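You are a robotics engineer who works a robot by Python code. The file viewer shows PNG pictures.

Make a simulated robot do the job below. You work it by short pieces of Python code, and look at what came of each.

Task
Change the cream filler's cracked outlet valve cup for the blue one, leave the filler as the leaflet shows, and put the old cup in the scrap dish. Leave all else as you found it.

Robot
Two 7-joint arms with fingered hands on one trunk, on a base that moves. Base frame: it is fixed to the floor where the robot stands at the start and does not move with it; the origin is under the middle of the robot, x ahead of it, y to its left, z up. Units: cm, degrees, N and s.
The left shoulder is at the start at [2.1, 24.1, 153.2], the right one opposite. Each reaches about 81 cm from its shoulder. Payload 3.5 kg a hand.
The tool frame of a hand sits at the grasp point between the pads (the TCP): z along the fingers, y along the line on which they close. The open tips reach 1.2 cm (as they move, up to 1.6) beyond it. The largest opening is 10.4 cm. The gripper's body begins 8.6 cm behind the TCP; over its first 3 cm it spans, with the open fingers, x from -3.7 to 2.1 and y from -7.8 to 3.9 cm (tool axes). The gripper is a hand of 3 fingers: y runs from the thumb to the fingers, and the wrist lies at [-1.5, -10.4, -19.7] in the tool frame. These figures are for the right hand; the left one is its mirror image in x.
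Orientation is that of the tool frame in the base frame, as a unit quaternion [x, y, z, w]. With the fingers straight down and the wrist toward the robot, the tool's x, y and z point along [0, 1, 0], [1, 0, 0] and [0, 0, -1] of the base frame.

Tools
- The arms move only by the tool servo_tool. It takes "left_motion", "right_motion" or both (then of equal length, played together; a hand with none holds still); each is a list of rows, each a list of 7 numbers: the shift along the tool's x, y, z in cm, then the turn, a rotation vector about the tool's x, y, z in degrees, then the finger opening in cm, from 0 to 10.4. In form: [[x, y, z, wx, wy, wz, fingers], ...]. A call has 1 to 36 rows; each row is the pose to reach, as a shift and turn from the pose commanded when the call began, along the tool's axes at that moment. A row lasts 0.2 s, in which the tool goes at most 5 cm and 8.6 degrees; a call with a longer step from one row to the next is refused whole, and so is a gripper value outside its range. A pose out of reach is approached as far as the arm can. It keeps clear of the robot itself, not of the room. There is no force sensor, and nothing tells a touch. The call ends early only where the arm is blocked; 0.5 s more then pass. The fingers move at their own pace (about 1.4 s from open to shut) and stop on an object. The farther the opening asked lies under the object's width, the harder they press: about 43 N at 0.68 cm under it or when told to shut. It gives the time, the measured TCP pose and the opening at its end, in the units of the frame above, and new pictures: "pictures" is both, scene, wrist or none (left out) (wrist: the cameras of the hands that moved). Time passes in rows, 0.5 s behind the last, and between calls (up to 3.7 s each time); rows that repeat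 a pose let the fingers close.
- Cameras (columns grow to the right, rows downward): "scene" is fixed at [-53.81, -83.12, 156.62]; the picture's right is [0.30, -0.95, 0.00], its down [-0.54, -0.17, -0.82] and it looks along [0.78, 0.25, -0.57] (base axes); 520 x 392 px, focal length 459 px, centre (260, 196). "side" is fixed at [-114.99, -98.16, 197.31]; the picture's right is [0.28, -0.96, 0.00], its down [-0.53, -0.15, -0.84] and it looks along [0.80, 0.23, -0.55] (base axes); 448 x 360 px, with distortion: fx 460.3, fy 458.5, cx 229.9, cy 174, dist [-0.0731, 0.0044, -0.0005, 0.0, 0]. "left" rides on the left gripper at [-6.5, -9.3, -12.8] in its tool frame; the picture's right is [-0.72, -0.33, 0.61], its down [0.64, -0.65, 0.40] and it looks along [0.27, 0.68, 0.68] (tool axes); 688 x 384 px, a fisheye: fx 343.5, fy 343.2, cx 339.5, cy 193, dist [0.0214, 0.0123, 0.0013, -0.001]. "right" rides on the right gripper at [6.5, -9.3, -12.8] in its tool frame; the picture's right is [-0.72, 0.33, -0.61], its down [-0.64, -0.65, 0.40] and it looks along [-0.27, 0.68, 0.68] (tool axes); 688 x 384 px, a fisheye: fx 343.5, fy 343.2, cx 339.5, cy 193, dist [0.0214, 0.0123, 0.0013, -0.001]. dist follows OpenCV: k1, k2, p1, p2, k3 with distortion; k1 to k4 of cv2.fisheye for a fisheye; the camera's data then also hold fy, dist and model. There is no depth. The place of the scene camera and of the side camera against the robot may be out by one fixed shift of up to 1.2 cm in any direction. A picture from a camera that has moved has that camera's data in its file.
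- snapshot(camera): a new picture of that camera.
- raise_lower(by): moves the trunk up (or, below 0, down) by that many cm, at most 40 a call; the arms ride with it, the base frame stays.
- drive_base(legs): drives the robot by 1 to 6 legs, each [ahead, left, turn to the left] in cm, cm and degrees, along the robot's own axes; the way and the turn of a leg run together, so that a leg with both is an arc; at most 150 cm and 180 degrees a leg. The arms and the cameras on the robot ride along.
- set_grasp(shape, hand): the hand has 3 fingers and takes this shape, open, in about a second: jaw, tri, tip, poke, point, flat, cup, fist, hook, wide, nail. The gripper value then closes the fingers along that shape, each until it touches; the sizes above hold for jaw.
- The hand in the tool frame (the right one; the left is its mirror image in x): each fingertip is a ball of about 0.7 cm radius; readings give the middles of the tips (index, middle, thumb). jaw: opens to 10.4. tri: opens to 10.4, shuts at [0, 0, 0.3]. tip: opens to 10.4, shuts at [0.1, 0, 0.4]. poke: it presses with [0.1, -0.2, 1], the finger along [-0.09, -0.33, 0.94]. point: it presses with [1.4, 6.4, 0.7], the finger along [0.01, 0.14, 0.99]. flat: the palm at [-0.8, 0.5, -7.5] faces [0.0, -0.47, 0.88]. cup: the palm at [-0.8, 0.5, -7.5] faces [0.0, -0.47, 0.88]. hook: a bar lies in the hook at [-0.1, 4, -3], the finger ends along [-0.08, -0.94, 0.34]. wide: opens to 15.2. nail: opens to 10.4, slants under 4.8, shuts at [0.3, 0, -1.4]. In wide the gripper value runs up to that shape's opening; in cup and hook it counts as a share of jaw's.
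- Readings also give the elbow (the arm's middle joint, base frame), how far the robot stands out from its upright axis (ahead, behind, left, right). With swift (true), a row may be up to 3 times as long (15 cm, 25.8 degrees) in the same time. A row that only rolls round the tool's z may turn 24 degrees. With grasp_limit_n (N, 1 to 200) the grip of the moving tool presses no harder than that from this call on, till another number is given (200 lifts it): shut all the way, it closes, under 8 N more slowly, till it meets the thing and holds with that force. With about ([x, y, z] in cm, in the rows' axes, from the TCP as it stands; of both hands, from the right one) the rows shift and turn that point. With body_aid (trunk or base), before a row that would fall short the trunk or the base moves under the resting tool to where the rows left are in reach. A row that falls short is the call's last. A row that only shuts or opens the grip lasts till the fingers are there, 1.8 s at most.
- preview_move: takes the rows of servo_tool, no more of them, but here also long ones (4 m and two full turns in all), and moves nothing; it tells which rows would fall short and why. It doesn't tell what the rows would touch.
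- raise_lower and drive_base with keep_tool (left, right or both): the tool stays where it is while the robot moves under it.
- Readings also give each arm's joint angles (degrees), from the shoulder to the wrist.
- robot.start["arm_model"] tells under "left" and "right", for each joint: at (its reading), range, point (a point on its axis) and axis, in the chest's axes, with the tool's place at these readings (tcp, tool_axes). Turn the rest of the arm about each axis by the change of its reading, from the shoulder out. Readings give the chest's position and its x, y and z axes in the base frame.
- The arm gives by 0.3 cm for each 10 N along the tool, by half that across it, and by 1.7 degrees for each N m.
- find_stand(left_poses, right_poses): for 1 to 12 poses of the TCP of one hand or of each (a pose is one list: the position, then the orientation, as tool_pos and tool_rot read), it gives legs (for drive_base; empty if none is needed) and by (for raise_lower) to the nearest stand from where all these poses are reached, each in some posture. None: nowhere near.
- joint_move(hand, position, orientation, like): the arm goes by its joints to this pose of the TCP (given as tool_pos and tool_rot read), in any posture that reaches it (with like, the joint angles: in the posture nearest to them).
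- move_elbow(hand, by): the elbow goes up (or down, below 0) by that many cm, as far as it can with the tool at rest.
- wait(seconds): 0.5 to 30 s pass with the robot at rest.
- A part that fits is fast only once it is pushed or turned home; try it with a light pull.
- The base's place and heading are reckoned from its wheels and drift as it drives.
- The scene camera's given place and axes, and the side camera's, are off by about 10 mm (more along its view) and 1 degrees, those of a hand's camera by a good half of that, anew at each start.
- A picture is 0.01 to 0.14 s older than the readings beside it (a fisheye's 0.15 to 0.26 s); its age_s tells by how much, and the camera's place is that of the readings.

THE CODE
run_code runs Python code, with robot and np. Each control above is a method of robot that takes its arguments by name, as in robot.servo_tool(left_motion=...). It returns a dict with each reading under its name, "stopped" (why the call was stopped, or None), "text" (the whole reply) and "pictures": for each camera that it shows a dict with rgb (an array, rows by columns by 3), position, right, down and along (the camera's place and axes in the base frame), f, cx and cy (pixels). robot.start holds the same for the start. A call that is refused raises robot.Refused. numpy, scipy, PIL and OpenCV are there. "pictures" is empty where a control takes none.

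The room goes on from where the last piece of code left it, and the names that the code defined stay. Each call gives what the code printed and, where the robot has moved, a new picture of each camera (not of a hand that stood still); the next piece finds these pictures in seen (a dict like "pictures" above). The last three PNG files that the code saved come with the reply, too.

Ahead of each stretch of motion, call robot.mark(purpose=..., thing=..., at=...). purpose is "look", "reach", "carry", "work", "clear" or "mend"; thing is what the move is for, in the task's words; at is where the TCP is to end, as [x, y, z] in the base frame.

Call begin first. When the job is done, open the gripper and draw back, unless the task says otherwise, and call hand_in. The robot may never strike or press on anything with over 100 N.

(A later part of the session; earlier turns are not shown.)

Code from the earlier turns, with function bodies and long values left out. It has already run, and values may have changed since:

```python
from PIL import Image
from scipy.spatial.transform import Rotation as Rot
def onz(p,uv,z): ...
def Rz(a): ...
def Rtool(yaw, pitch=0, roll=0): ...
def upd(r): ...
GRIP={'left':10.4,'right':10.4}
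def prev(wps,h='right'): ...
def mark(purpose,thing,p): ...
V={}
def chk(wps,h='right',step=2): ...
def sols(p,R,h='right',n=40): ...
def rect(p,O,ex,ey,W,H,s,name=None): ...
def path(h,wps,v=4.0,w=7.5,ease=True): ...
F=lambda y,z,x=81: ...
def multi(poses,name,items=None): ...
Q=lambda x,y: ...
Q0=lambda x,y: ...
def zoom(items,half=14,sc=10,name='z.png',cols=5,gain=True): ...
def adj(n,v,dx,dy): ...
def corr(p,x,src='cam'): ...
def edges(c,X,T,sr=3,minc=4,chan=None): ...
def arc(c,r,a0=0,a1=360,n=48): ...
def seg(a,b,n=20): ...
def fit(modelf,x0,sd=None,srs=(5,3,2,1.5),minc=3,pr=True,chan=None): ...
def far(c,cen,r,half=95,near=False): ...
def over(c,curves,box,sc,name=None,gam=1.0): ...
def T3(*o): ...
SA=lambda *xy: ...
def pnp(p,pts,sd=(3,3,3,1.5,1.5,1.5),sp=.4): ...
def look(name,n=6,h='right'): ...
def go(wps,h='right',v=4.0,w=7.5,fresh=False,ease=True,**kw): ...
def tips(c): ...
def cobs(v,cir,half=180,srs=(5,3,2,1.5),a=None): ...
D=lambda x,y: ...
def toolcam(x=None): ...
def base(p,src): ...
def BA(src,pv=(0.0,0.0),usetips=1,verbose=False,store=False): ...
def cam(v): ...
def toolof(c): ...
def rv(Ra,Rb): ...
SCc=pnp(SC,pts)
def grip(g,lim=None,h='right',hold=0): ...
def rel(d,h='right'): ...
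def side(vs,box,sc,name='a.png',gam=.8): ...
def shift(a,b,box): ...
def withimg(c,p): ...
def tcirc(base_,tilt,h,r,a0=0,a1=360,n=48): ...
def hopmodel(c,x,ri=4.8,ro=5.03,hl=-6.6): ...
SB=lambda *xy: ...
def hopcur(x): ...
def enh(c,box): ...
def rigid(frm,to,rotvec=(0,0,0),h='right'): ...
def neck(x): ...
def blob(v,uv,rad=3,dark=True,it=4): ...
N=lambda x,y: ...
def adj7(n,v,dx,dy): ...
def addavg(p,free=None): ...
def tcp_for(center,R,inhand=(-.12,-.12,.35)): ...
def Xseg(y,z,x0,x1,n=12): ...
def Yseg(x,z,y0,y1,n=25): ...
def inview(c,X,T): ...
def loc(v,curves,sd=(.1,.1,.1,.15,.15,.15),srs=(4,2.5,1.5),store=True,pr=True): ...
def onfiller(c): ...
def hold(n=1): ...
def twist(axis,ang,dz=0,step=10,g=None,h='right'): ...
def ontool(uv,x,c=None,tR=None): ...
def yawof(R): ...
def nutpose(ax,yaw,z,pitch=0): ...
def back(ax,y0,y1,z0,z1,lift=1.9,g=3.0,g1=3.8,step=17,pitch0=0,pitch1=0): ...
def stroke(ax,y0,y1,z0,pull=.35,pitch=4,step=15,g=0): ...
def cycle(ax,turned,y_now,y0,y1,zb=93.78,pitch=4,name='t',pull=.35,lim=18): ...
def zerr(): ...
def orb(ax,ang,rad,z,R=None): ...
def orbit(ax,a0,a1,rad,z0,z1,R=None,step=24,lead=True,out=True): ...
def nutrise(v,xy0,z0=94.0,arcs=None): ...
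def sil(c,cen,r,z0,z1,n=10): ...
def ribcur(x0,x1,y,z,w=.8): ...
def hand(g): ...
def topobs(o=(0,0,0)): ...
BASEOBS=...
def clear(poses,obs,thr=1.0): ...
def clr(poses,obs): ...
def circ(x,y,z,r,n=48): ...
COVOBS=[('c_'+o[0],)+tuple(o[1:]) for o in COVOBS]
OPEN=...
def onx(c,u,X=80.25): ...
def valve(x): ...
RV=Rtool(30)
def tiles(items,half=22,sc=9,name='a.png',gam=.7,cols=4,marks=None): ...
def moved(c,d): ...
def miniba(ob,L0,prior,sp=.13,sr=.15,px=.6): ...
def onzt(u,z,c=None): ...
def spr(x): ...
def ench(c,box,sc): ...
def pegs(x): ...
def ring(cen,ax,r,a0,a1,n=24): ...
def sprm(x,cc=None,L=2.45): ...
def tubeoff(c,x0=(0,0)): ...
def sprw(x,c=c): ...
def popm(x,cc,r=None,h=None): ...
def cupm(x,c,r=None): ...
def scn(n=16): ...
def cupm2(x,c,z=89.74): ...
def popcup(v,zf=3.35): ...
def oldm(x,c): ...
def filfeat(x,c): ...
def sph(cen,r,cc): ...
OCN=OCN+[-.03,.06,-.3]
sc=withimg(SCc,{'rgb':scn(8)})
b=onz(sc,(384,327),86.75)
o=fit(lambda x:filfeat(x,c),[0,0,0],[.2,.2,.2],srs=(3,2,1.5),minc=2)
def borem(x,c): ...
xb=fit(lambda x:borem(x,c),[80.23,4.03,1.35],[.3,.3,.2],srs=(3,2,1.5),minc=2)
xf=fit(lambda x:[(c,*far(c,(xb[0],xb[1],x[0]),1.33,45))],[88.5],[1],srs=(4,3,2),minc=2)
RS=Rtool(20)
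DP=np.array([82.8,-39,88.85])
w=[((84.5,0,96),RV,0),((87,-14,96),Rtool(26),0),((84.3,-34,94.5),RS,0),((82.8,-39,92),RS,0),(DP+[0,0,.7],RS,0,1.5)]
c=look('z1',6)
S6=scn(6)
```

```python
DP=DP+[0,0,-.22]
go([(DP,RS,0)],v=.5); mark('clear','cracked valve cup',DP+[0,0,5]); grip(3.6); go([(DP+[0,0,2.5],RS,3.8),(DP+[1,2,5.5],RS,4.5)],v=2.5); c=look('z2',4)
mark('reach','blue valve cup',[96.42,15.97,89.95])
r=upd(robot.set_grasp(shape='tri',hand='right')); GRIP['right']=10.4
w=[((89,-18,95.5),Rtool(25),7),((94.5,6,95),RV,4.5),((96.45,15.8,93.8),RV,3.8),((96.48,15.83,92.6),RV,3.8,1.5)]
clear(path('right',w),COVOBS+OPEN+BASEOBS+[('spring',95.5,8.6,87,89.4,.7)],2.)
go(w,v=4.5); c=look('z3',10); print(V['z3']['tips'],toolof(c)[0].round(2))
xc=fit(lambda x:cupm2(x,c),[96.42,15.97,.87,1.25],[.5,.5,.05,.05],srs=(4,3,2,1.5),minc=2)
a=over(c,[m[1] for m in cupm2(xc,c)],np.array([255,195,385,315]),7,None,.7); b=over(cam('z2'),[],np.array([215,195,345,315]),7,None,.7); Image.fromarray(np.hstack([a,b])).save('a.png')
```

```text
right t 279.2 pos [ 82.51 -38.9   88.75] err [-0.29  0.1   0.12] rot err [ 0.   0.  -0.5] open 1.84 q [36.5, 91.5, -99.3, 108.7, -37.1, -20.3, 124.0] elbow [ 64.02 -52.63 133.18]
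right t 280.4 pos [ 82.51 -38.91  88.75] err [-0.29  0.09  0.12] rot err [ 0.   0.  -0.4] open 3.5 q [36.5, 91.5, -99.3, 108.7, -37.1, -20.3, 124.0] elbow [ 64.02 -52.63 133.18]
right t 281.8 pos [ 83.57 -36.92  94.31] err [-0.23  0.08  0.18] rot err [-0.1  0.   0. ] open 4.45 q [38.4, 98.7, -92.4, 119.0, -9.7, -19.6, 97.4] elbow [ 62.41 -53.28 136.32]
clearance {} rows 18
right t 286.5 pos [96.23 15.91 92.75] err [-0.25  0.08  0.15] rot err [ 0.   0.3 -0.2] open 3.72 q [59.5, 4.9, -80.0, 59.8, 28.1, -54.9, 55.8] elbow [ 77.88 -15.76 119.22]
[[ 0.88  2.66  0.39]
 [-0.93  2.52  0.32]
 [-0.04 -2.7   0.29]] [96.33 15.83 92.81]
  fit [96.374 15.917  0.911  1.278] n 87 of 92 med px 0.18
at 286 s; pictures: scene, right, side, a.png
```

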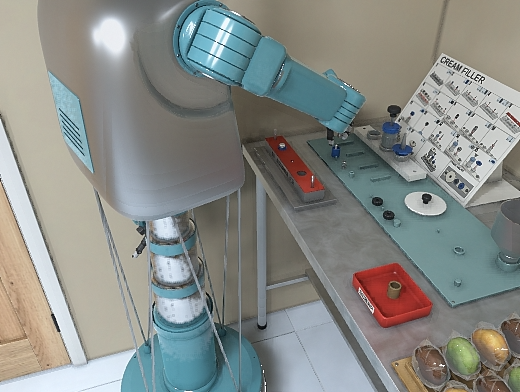

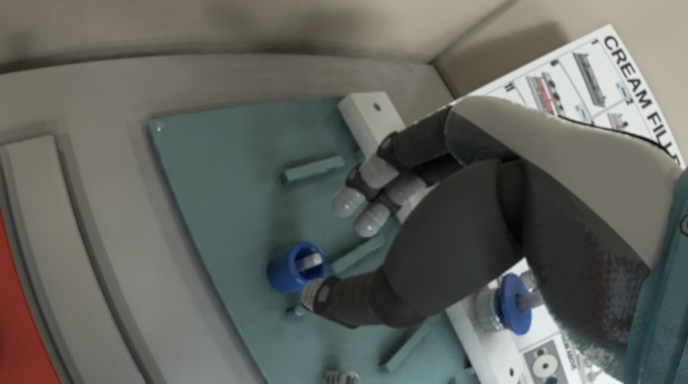

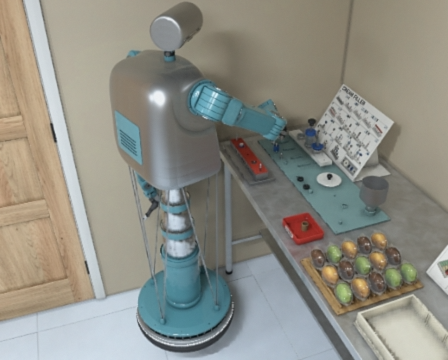

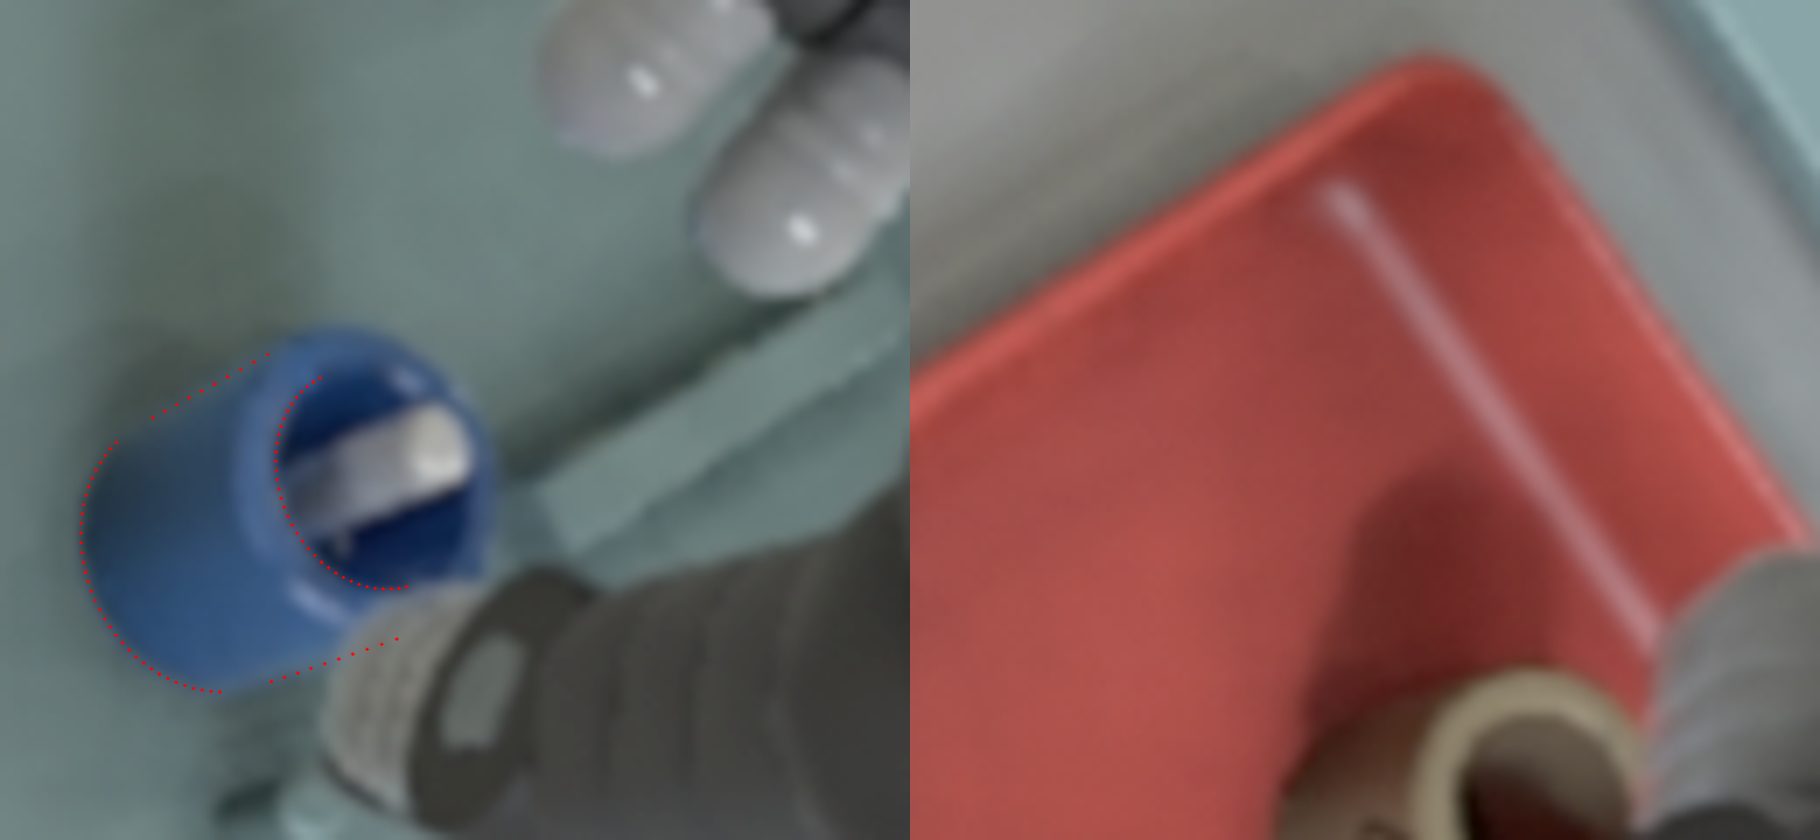

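```python
BCG=np.array([96.42,15.83,89.72])
go([(BCG,RV,3.3)],v=1.3); grip(0,7,hold=3); c=look('z4',8); print(V['z4']['tips'],toolof(c)[0].round(2))
mark('carry','blue valve cup',[80.2,3.95,92.1])
go([(BCG+[0,0,1.5],RV,0)],v=.8); c=look('z5',12); print(V['z5']['tips'],toolof(c)[0].round(2))
side(['z4','z5'],np.array([280,195,380,305]),8,'a.png',.7)
```

```text
right t 287.8 pos [96.3  15.97 89.65] err [-0.12  0.14 -0.07] rot err [ 0.   0.3 -0.2] open 3.34 q [57.1, 2.2, -80.4, 52.9, 26.4, -49.8, 55.3] elbow [ 76.9  -14.41 118.19]
right t 289.5 pos [96.3  15.97 89.66] err [-0.12  0.14 -0.06] rot err [ 0.   0.3 -0.2] open 1.84 q [57.1, 2.2, -80.4, 52.9, 26.3, -49.9, 55.3] elbow [ 76.9  -14.41 118.19]
[[ 0.93  1.55  0.42]
 [-0.87  1.81  0.38]
 [ 0.04 -1.67  0.24]] [96.32 15.98 89.83]
right t 290.7 pos [96.13 16.02 91.27] err [-0.29  0.19  0.05] rot err [ 0.   0.3 -0.2] open 1.89 q [59.0, 3.7, -81.7, 56.5, 28.0, -52.2, 56.5] elbow [ 77.56 -15.33 118.96]
[[ 0.93  1.55  0.42]
 [-0.88  1.76  0.41]
 [ 0.04 -1.67  0.24]] [96.29 15.89 91.35]
at 291 s; pictures: scene, right, side, a.png
```

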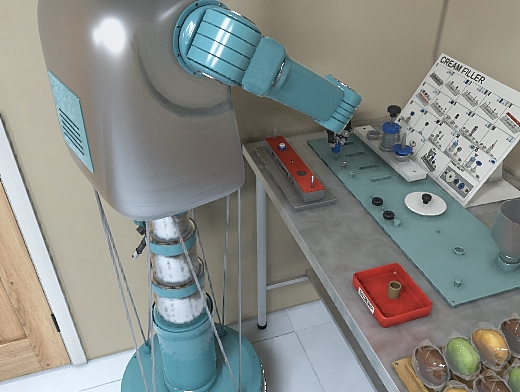

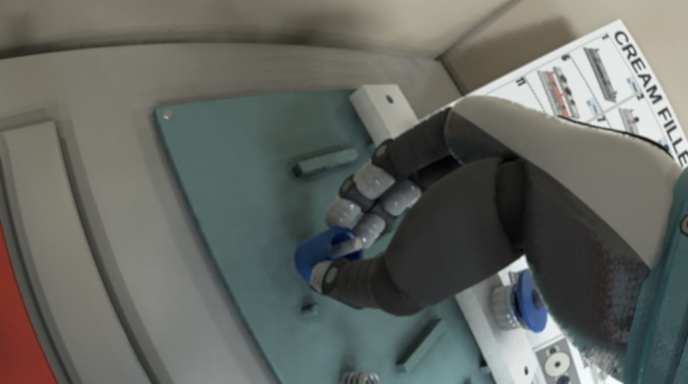

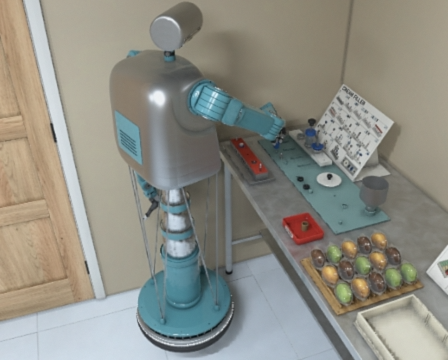

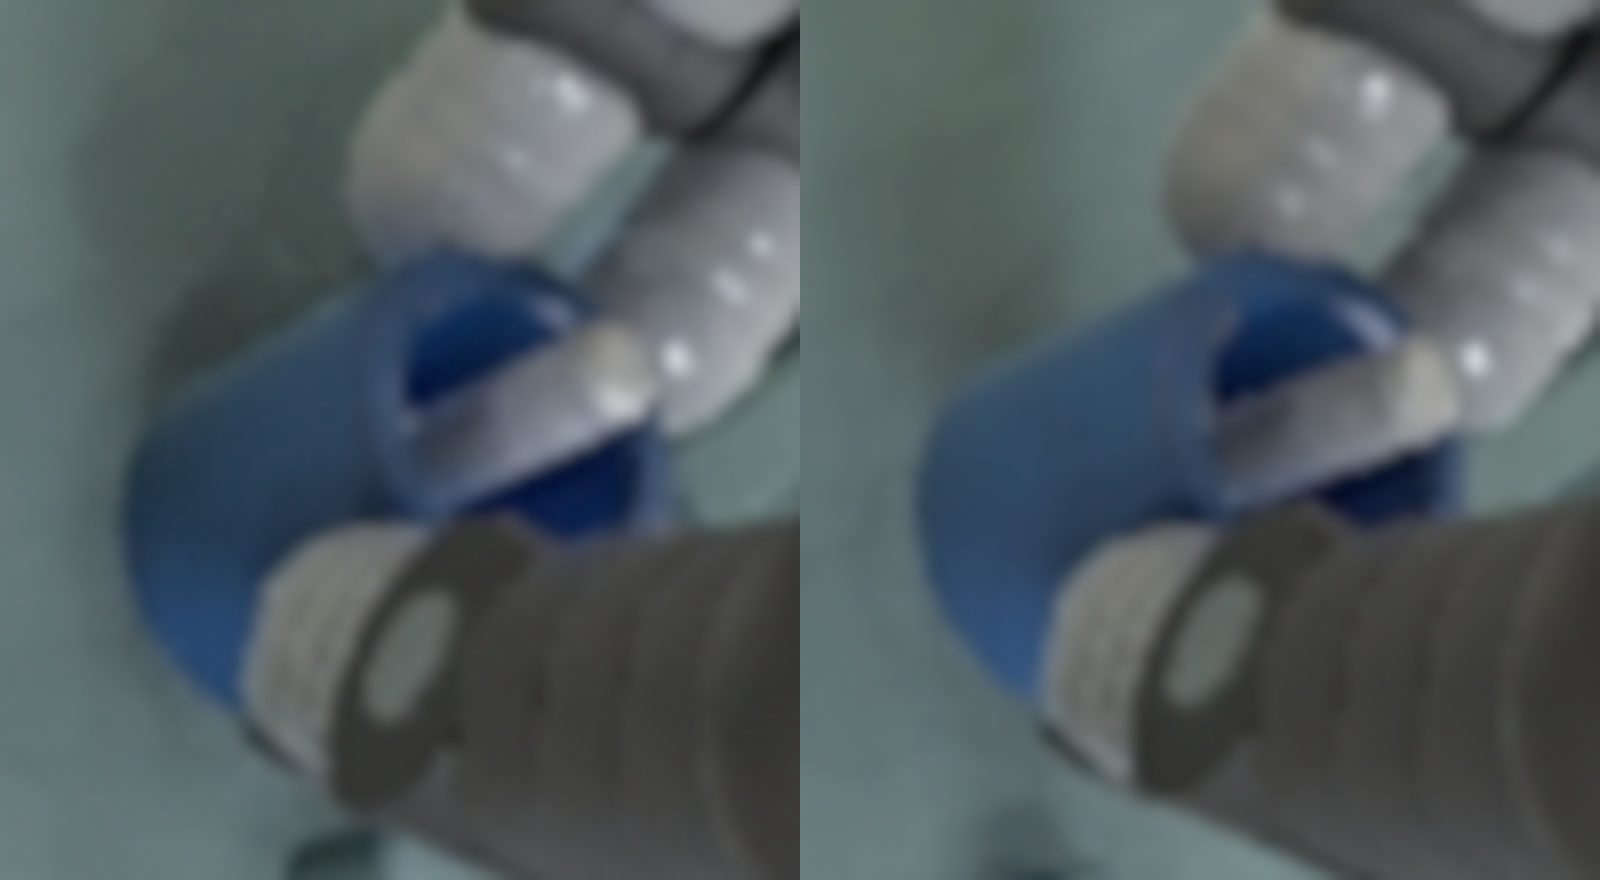

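```python
def cupin(x,cc,L=2.74,ro=1.28,ri=.9):
    f=np.array(x[:3]); ax=np.array([x[3],x[4],1.]); ax/=np.linalg.norm(ax); t=f-L*ax
    a=ring(f-.05*ax,ax,ro,-100,25,30); e=ring(f,ax,ro,34,35,2)[0][0]
    return [(cc,*a),(cc,*ring(t,ax,ri,-70,60,24)),(cc,*ring(t+.05*ax,ax,ro,30,110,16)),(cc,*seg(e-.3*ax,e-2.3*ax,12))]
def fitcup(v,zf=2.8,x0=(.05,.1,0,0),pr=True):
    tc=dict(toolcam()); tc['rgb']=V[v]['rgb']
    x=fit(lambda x:cupin(x,tc),[x0[0],x0[1],zf,x0[2],x0[3]],[.3,.3,.001,.1,.1],srs=(3,2,1.5),minc=2,pr=pr); 
    if pr: print('   at grip',(x[:2]-(x[2]-.33)*x[3:5]).round(2))
    return x,tc
ims=[]
for v in('z4','z5'):
    for zf in(2.7,2.9,2.8): x,tc=fitcup(v,zf)
    ims.append(over(tc,[m[1] for m in cupin(x,tc)],np.array([285,215,375,295]),9,None,.7))
Image.fromarray(np.hstack(ims)).save('a.png'); CIN=x[:3].copy()
```

```text
fit [-0.113  0.113  2.7   -0.008  0.013] n 73 of 82 med px 0.24
   at grip [-0.09  0.08]
  fit [-0.205  0.274  2.9   -0.049  0.055] n 75 of 82 med px 0.27
   at grip [-0.08  0.13]
  fit [-0.172  0.22   2.8   -0.048  0.063] n 71 of 82 med px 0.31
   at grip [-0.05  0.06]
  fit [-0.038  0.243  2.7    0.013  0.108] n 70 of 82 med px 0.25
   at grip [-0.07 -0.01]
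  fit [-0.117  0.347  2.9    0.004  0.1  ] n 69 of 82 med px 0.39
   at grip [-0.13  0.09]
  fit [-0.075  0.298  2.8    0.01   0.105] n 69 of 82 med px 0.32
   at grip [-0.1   0.04]
at 291 s; pictures: a.png
```

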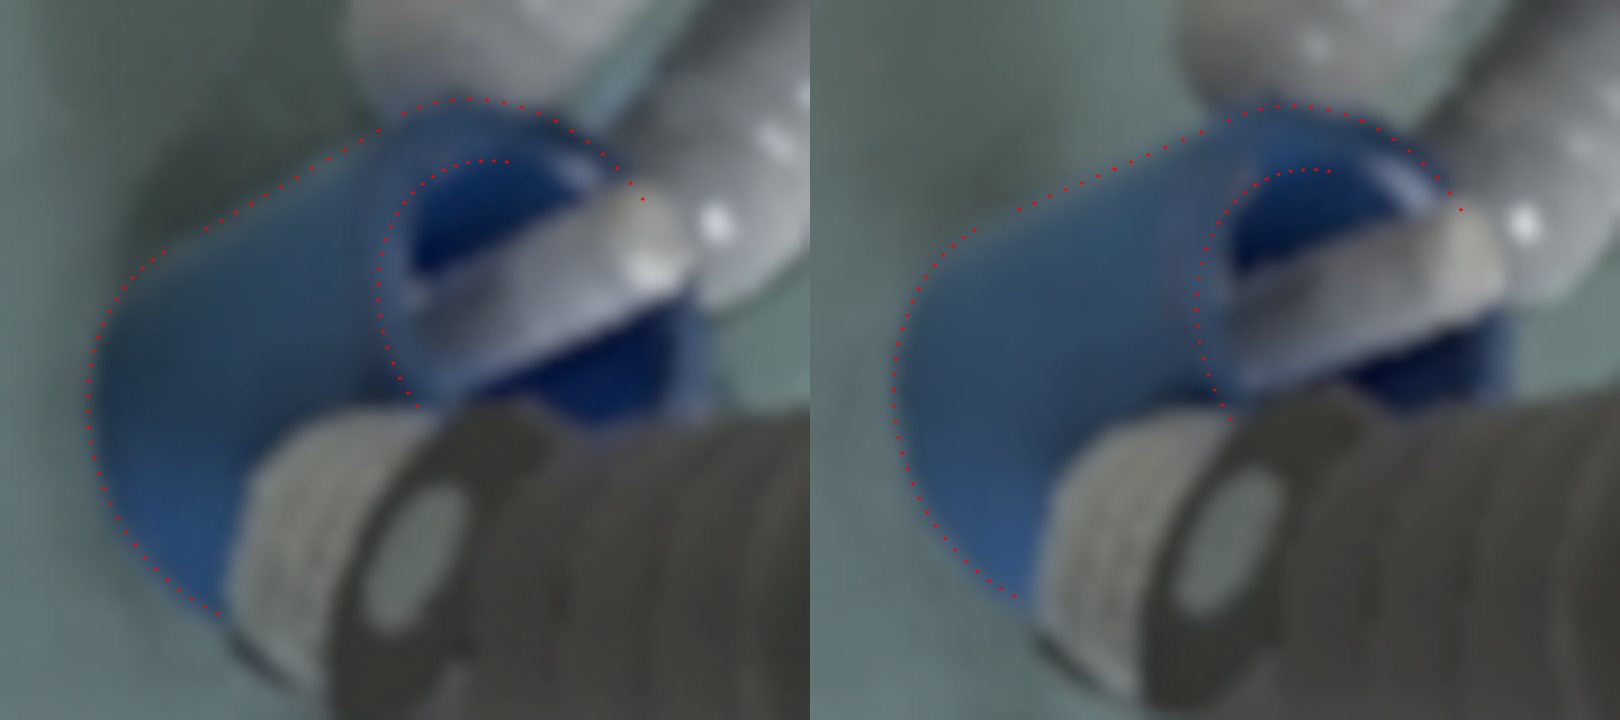

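```python
def cupin(x,cc,ro=1.28,ri=.9):
    L=x[5] if len(x)>5 else 2.74
    f=np.array(x[:3]); ax=np.array([x[3],x[4],1.]); ax/=np.linalg.norm(ax); t=f-L*ax
    a=ring(f-.05*ax,ax,ro,-100,25,30); e=ring(f,ax,ro,34,35,2)[0][0]
    return [(cc,*a),(cc,*ring(t,ax,ri,-15,40,14)),(cc,*ring(t,ax,ri,150,185,8)),(cc,*ring(t+.05*ax,ax,ro,30,110,16)),(cc,*ring(t+.05*ax,ax,ro,150,175,8)),(cc,*seg(e-.3*ax,e-2.3*ax,12))]
ims=[]
for v in('z4','z5'):
    tc=dict(toolcam()); tc['rgb']=V[v]['rgb']
    for zf in(2.6,2.8,2.7):
        x=fit(lambda x:cupin(x,tc),[-.11-(zf-2.7)*.5,.13+(zf-2.7)*.75+.1*(v=='z5'),zf,0,.07*(v=='z5'),2.85],[.3,.3,.001,.1,.1,.2],srs=(2,2,1.5),minc=2); print('   at grip',(x[:2]-(x[2]-.33)*x[3:5]).round(2))
    ims.append(over(tc,[m[1] for m in cupin(x,tc)],np.array([285,215,375,295]),9,None,.7))
Image.fromarray(np.hstack(ims)).save('a.png')
```

```text
fit [-0.088  0.059  2.6   -0.013  0.027  2.755] n 84 of 88 med px 0.27
   at grip [-0.06 -0.  ]
  fit [-0.162  0.184  2.8   -0.019  0.037  2.838] n 84 of 88 med px 0.29
   at grip [-0.12  0.09]
  fit [-0.123  0.12   2.7   -0.014  0.029  2.789] n 85 of 88 med px 0.26
   at grip [-0.09  0.05]
  fit [0.021 0.115 2.6   0.052 0.037 2.664] n 77 of 88 med px 0.2
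   at grip [-0.1   0.03]
  fit [-0.054  0.236  2.8    0.046  0.041  2.737] n 76 of 88 med px 0.21
   at grip [-0.17  0.13]
  fit [-0.017  0.175  2.7    0.049  0.04   2.701] n 78 of 88 med px 0.23
   at grip [-0.13  0.08]
at 291 s; pictures: a.png
```

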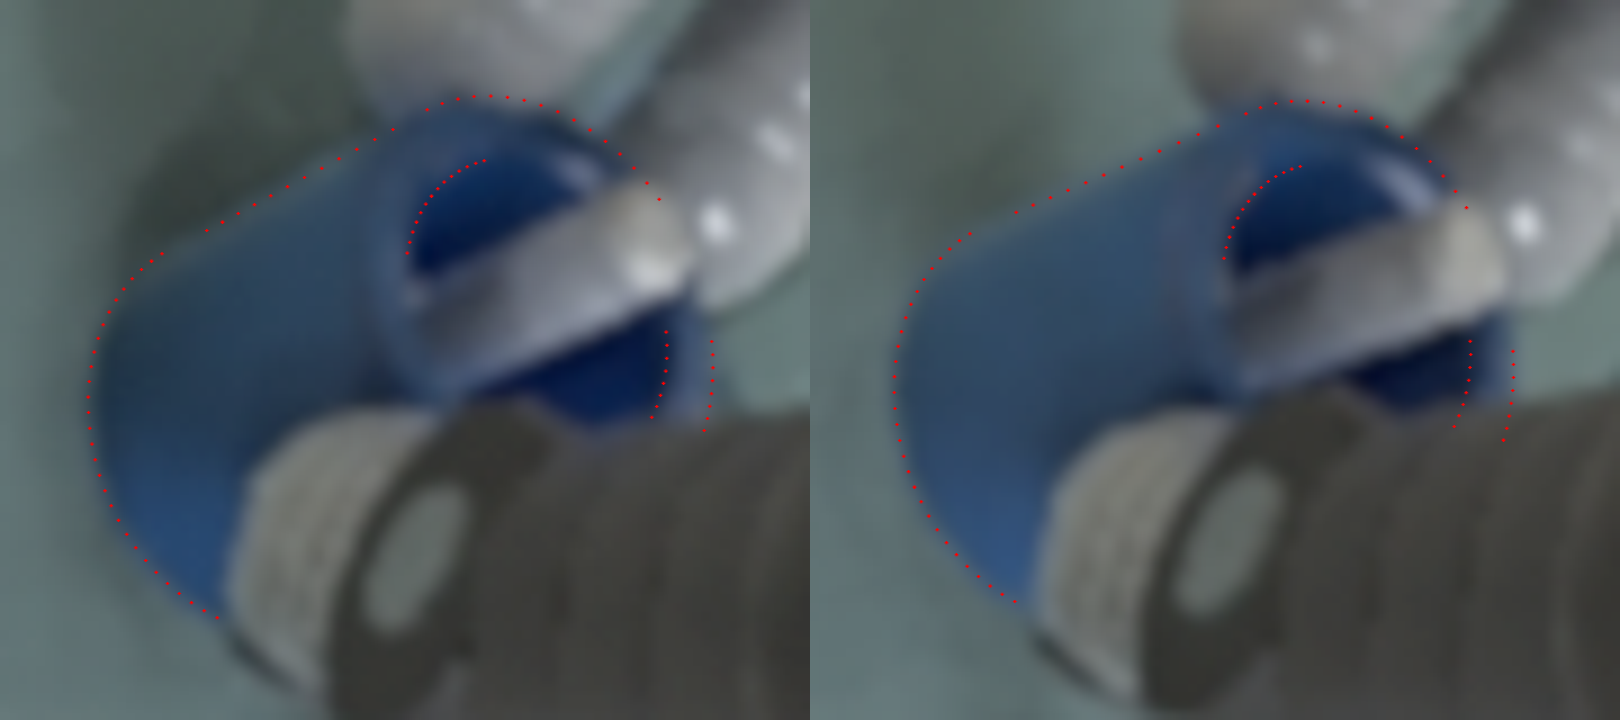

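```python
CIN=np.array([-.02,.18,2.72]); axc=np.array([.042,.033,1]); axc/=np.linalg.norm(axc)
def upright(R,ax):
    a=R@ax; b=np.array([0,0,-1.]); k=np.cross(a,b); return Rot.from_rotvec(k/np.linalg.norm(k)*np.arccos(a@b)).as_matrix()@R
RB=upright(RV,axc); BORE=np.array([80.25,4.0,90.85]); O4=np.array([-.1,.08,.17])
hov=BORE+[0,0,.5]-RB@CIN-O4; print(hov)
w=[((95.5,15,94.5),RV,0),((90,11,96),RB,0),((hov[0]+1.5,hov[1]+1,95.8),RB,0),((hov[0],hov[1],94.9),RB,0,2),(hov,RB,0,.8)]
go(w,v=3); c=look('z6',12); print(V['z6']['tips'],toolof(c)[0].round(2))
def cupbore(v,zf=2.72,show=True):
    c=cam(v); tc=dict(toolcam()); tc['rgb']=c['rgb']; p,R=toolof(c)
    o=fit(lambda x:filfeat(x,c),[0,0,0],[.2,.2,.2],srs=(3,2,1.5),minc=2)
    x=fit(lambda x:cupin(x,tc),[-.02,.18,zf,.045,.04,2.72],[.3,.3,.001,.1,.1,.1],srs=(2,2,1.5),minc=2)
    f=p+R@x[:3]
    bm=lambda b:[(c,*far(c,(b[0],b[1],90.85+o[2]),1.358,75,True))]
    b=fit(bm,BORE[:2]+o[:2],[.3,.3],srs=(3,2,1.5),minc=2)
    print('foot',f.round(2),'height',(f[2]-90.85-o[2]).round(2),'bore-foot',(b-f[:2]).round(2),'by feats',(BORE[:2]+o[:2]-f[:2]).round(2),'axis',(R@np.r_[x[3:5],1]).round(3))
    over(c,[bm(b)[0][1]]+[p+m[1]@R.T for m in cupin(x,tc)],np.array([275,215,375,300]),11,'a.png',.7)
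cupbore('z6')
S6=scn(); Image.fromarray(S6).crop((283,150,323,190)).resize((1000,1000),Image.BICUBIC).save('b.png')
```

```text
[80.20471981  3.99106507 93.90122094]
right t 293.2 pos [80.03  4.25 94.04] err [-0.18  0.25  0.14] rot err [ 0.2  0.4 -0. ] open 1.89 q [49.4, 28.1, -87.6, 115.1, 13.7, -82.6, 76.5] elbow [ 77.15 -28.83 116.58]
[[ 0.89  1.63  0.25]
 [-0.88  1.76  0.41]
 [ 0.04 -1.67  0.24]] [80.1   4.27 94.14]
  fit [ 0.076  0.061 -0.011] n 85 of 100 med px 0.28
  fit [0.012 0.193 2.72  0.055 0.051 2.727] n 77 of 88 med px 0.24
  fit [80.282  4.091] n 36 of 36 med px 0.09
foot [80.23  4.24 91.42] height 0.58 bore-foot [ 0.06 -0.15] by feats [ 0.1  -0.18] axis [ 0.004  0.024 -1.003]
at 293 s; pictures: scene, right, side, a.png, b.png
```

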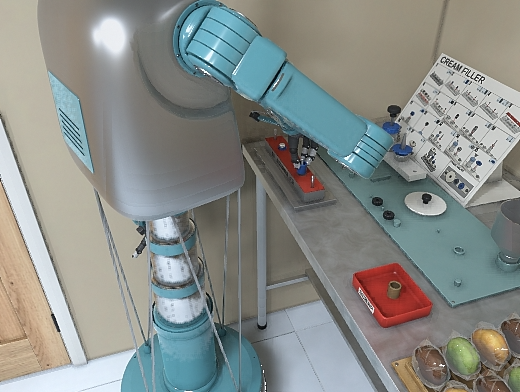

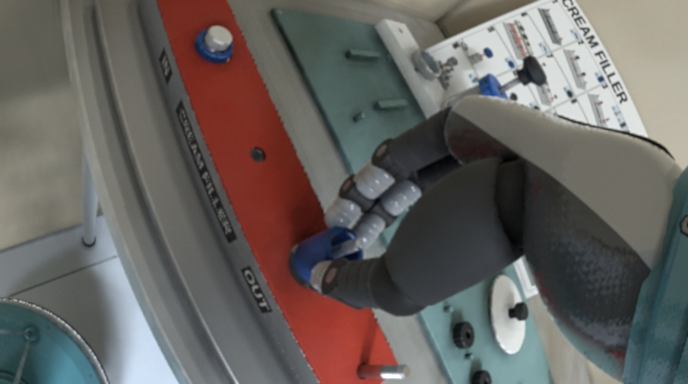

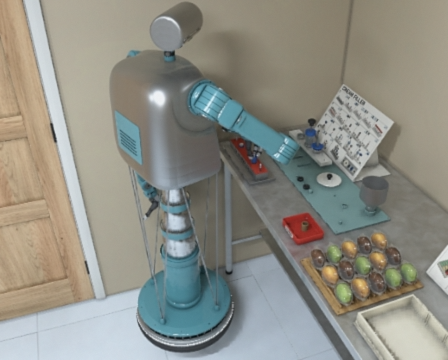

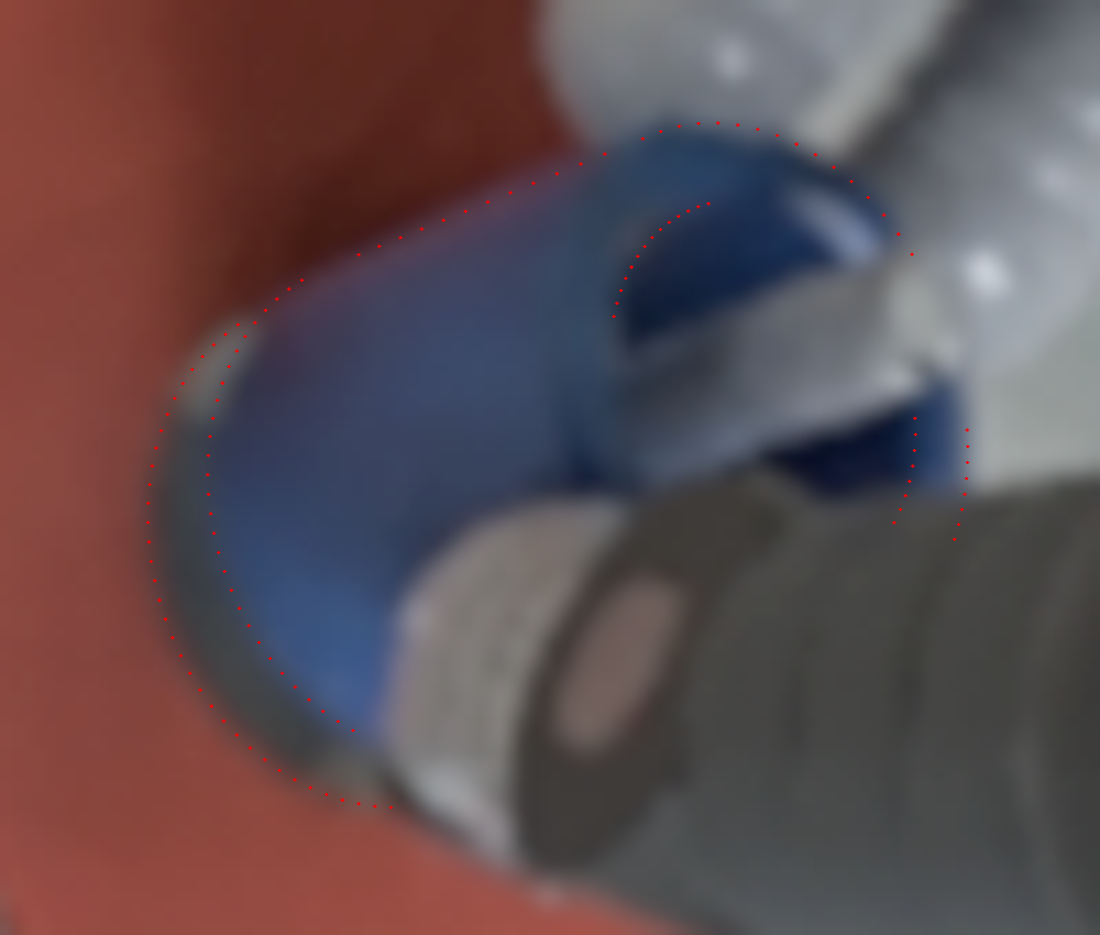

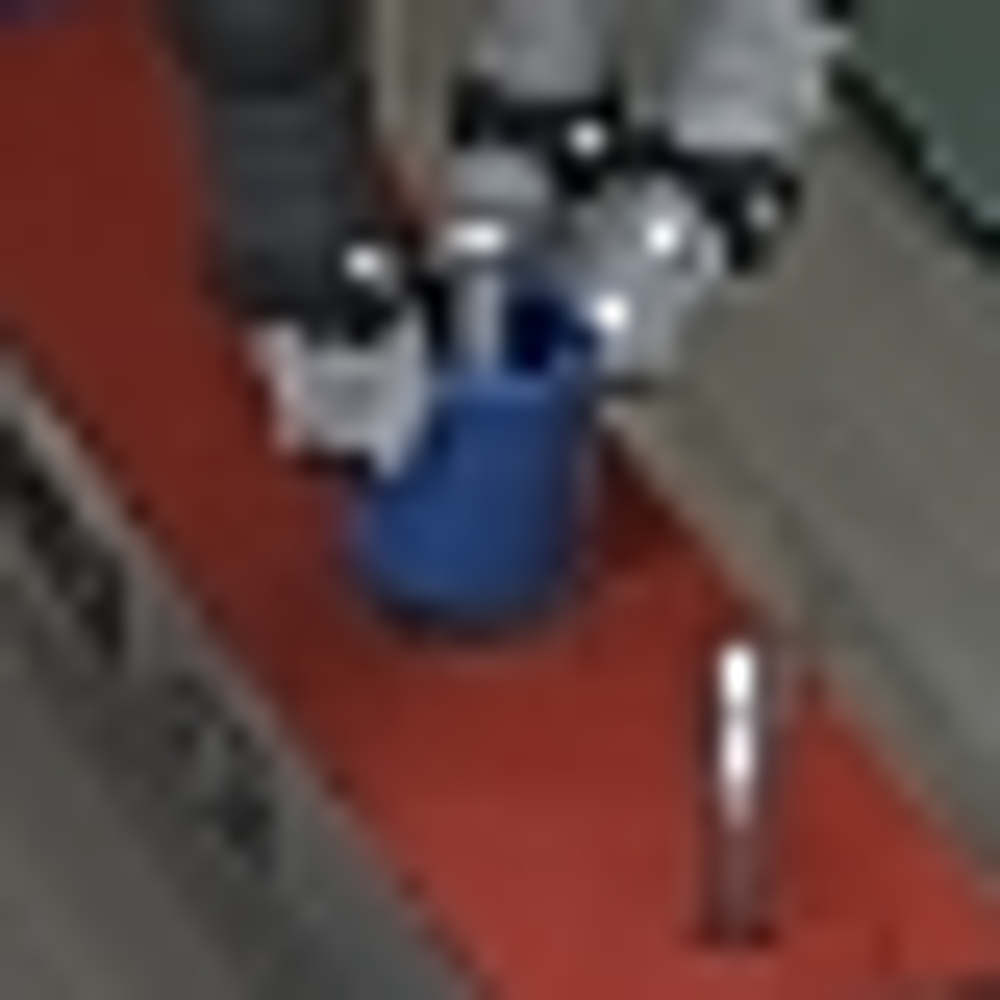

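```python
hov2=hov+[.08,-.16,-.33]
go([(hov2,RB,0)],v=.3); c=look('z7',12); print(toolof(c)[0].round(2)); cupbore('z7')
```

```text
right t 294.1 pos [79.98  3.87 93.64] err [-0.31  0.04  0.07] rot err [ 0.2  0.3 -0.2] open 1.89 q [49.1, 28.5, -87.6, 114.8, 13.4, -82.0, 76.4] elbow [ 76.79 -28.78 116.1 ]
[80.18  3.94 93.73]
  fit [ 0.124 -0.12  -0.076] n 84 of 100 med px 0.32
  fit [0.024 0.178 2.72  0.053 0.058 2.757] n 69 of 88 med px 0.32
  fit [80.34   3.941] n 35 of 36 med px 0.11
foot [80.29  3.91 91.01] height 0.24 bore-foot [0.05 0.03] by feats [ 0.09 -0.03] axis [ 0.012  0.024 -1.003]
at 294 s; pictures: scene, right, side, a.png
```

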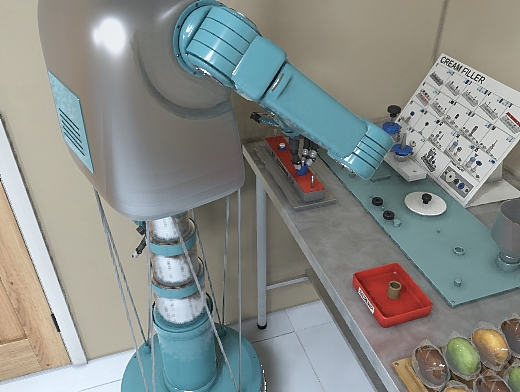

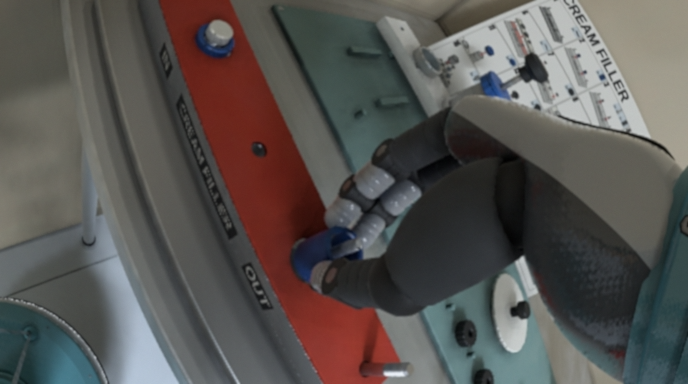

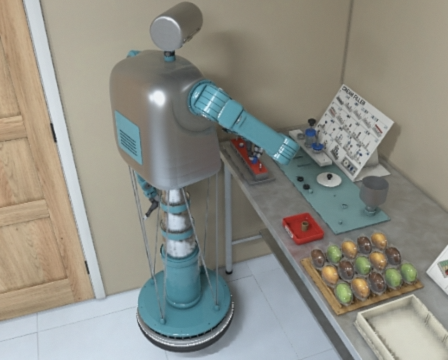

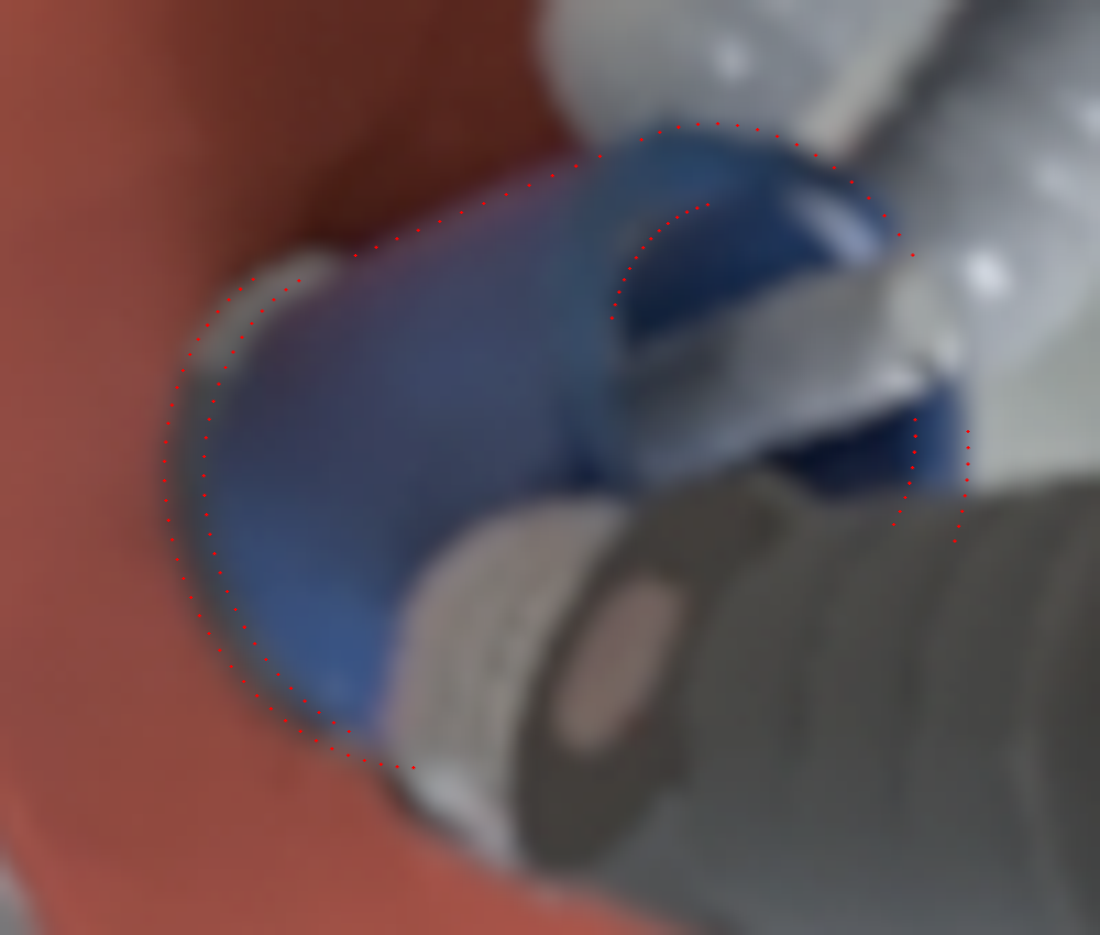

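```python
hov3=hov2+[.05,.04,0]
go([(hov3-[0,0,.12],RB,0),(hov3-[0,0,.85],RB,0)],v=.3); c=look('z8',10); print(V['z8']['tips'],toolof(c)[0].round(2))
side(['z7','z8'],np.array([280,205,375,300]),8.5,'a.png',.7)
```

```text
right t 295.6 pos [80.02  4.14 93.  ] err [-0.31  0.27  0.28] rot err [ 0.4  0.2 -0. ] open 2.03 q [49.5, 28.2, -88.9, 113.6, 13.1, -80.8, 77.4] elbow [ 76.73 -29.04 116.29]
[[ 0.9   1.65  0.44]
 [-0.89  1.59  0.31]
 [ 0.04 -1.67  0.24]] [80.14  4.1  93.07]
at 296 s; pictures: scene, right, side, a.png
```

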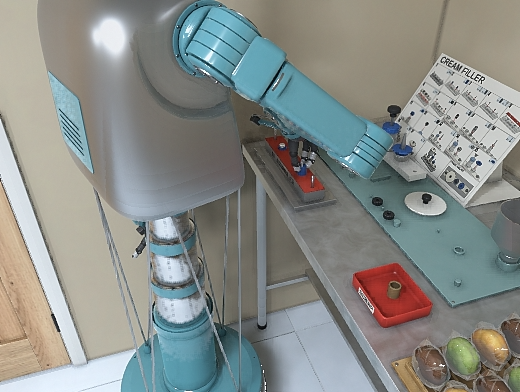

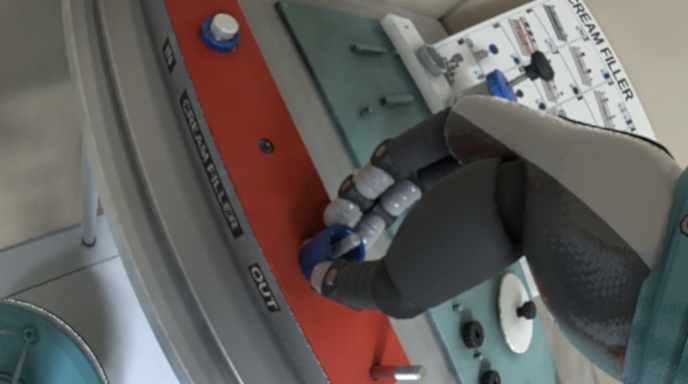

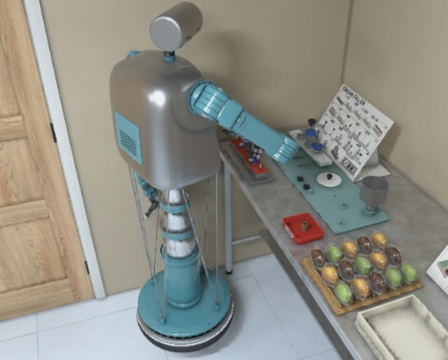

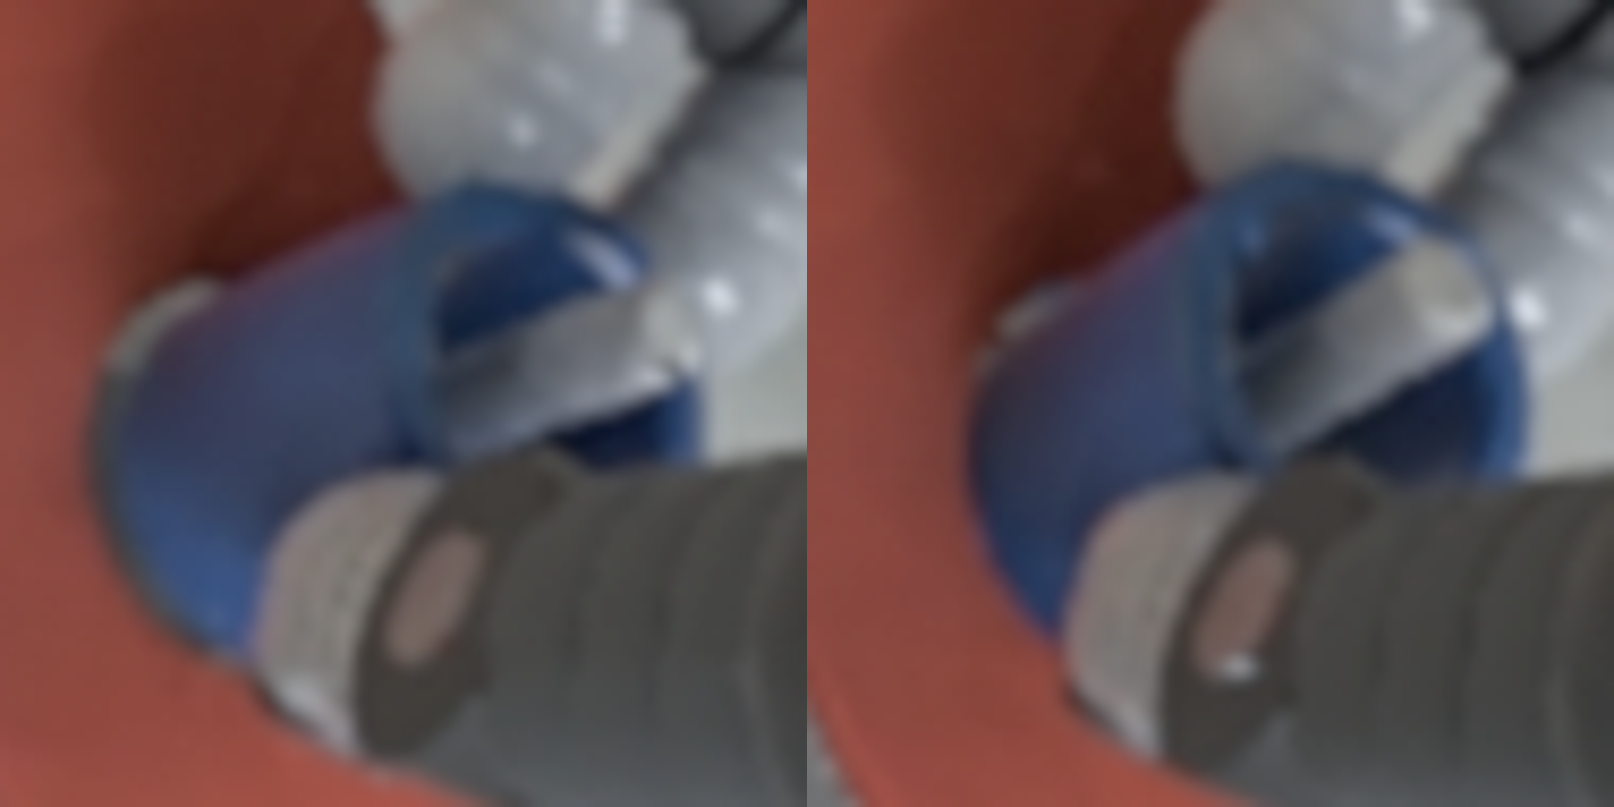

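```python
c=cam('z8'); tc=dict(toolcam()); tc['rgb']=c['rgb']; p,R=toolof(c)
o=fit(lambda x:filfeat(x,c),[0,0,0],[.2,.2,.2],srs=(3,2,1.5),minc=2)
def cuptop(x,cc,ro=1.28,ri=.9,L=2.74):
    t=np.array(x[:3]); ax=np.array([x[3],x[4],1.]); ax/=np.linalg.norm(ax); e=ring(t,ax,ro,34,35,2)[0][0]
    return [(cc,*ring(t,ax,ri,-30,40,14)),(cc,*ring(t,ax,ri,130,200,12)),(cc,*ring(t+.05*ax,ax,ro,30,100,16)),(cc,*ring(t+.05*ax,ax,ro,130,185,12)),(cc,*seg(e+.4*ax,e+1.9*ax,12)),(cc,*seg(*[ring(t-h*ax,ax,.31,34,35,2)[0][0] for h in(-.5,1.)],10)),(cc,*seg(*[ring(t-h*ax,ax,.31,214,215,2)[0][0] for h in(-.3,1.)],10))]
for zt in(-.1,-.3,-.2):
    x=fit(lambda x:cuptop(x,tc),[-.05,.15,zt,-.02,-.02],[.3,.3,.001,.1,.1],srs=(3,2,1.5),minc=2)
    ax=np.r_[x[3:5],1]; ax/=np.linalg.norm(ax); print(' top',(p+R@x[:3]-o).round(2),'foot',(p+R@(x[:3]+2.74*ax)-o).round(2),'grip',(x[:2]+(.33-x[2])*x[3:5]).round(2))
b=fit(lambda b:[(c,*far(c,(b[0],b[1],90.85+o[2]),1.358,75,True))],BORE[:2]+o[:2],[.3,.3],srs=(3,2,1.5),minc=2); print('gasket hole',(b-o[:2]).round(2))
Image.fromarray(np.hstack([over(tc,[m[1] for m in cuptop(x,tc)],np.array([290,215,375,295]),9,None,.7),ench(c,np.array([290,215,375,295]),9)])).save('a.png')
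S7=scn(); Image.fromarray(np.hstack([np.array(Image.fromarray(s).crop((287,152,319,186)).resize((800,850),Image.BICUBIC)) for s in(S6,S7)])).save('b.png')
```

```text
fit [ 0.04  -0.103  0.044] n 84 of 100 med px 0.27
  fit [-0.007  0.249 -0.1   -0.07  -0.055] n 70 of 86 med px 0.32
 top [80.32  4.33 93.12] foot [80.25  3.96 90.41] grip [-0.04  0.23]
  fit [ 0.096  0.095 -0.3   -0.067 -0.087] n 68 of 86 med px 0.25
 top [80.14  4.35 93.32] foot [79.99  3.95 90.62] grip [0.05 0.04]
  fit [ 0.044  0.172 -0.2   -0.067 -0.071] n 68 of 86 med px 0.31
 top [80.23  4.34 93.22] foot [80.12  3.96 90.51] grip [0.01 0.13]
  fit [80.262  3.945] n 30 of 36 med px 0.17
gasket hole [80.22  4.05]
at 296 s; pictures: a.png, b.png
```

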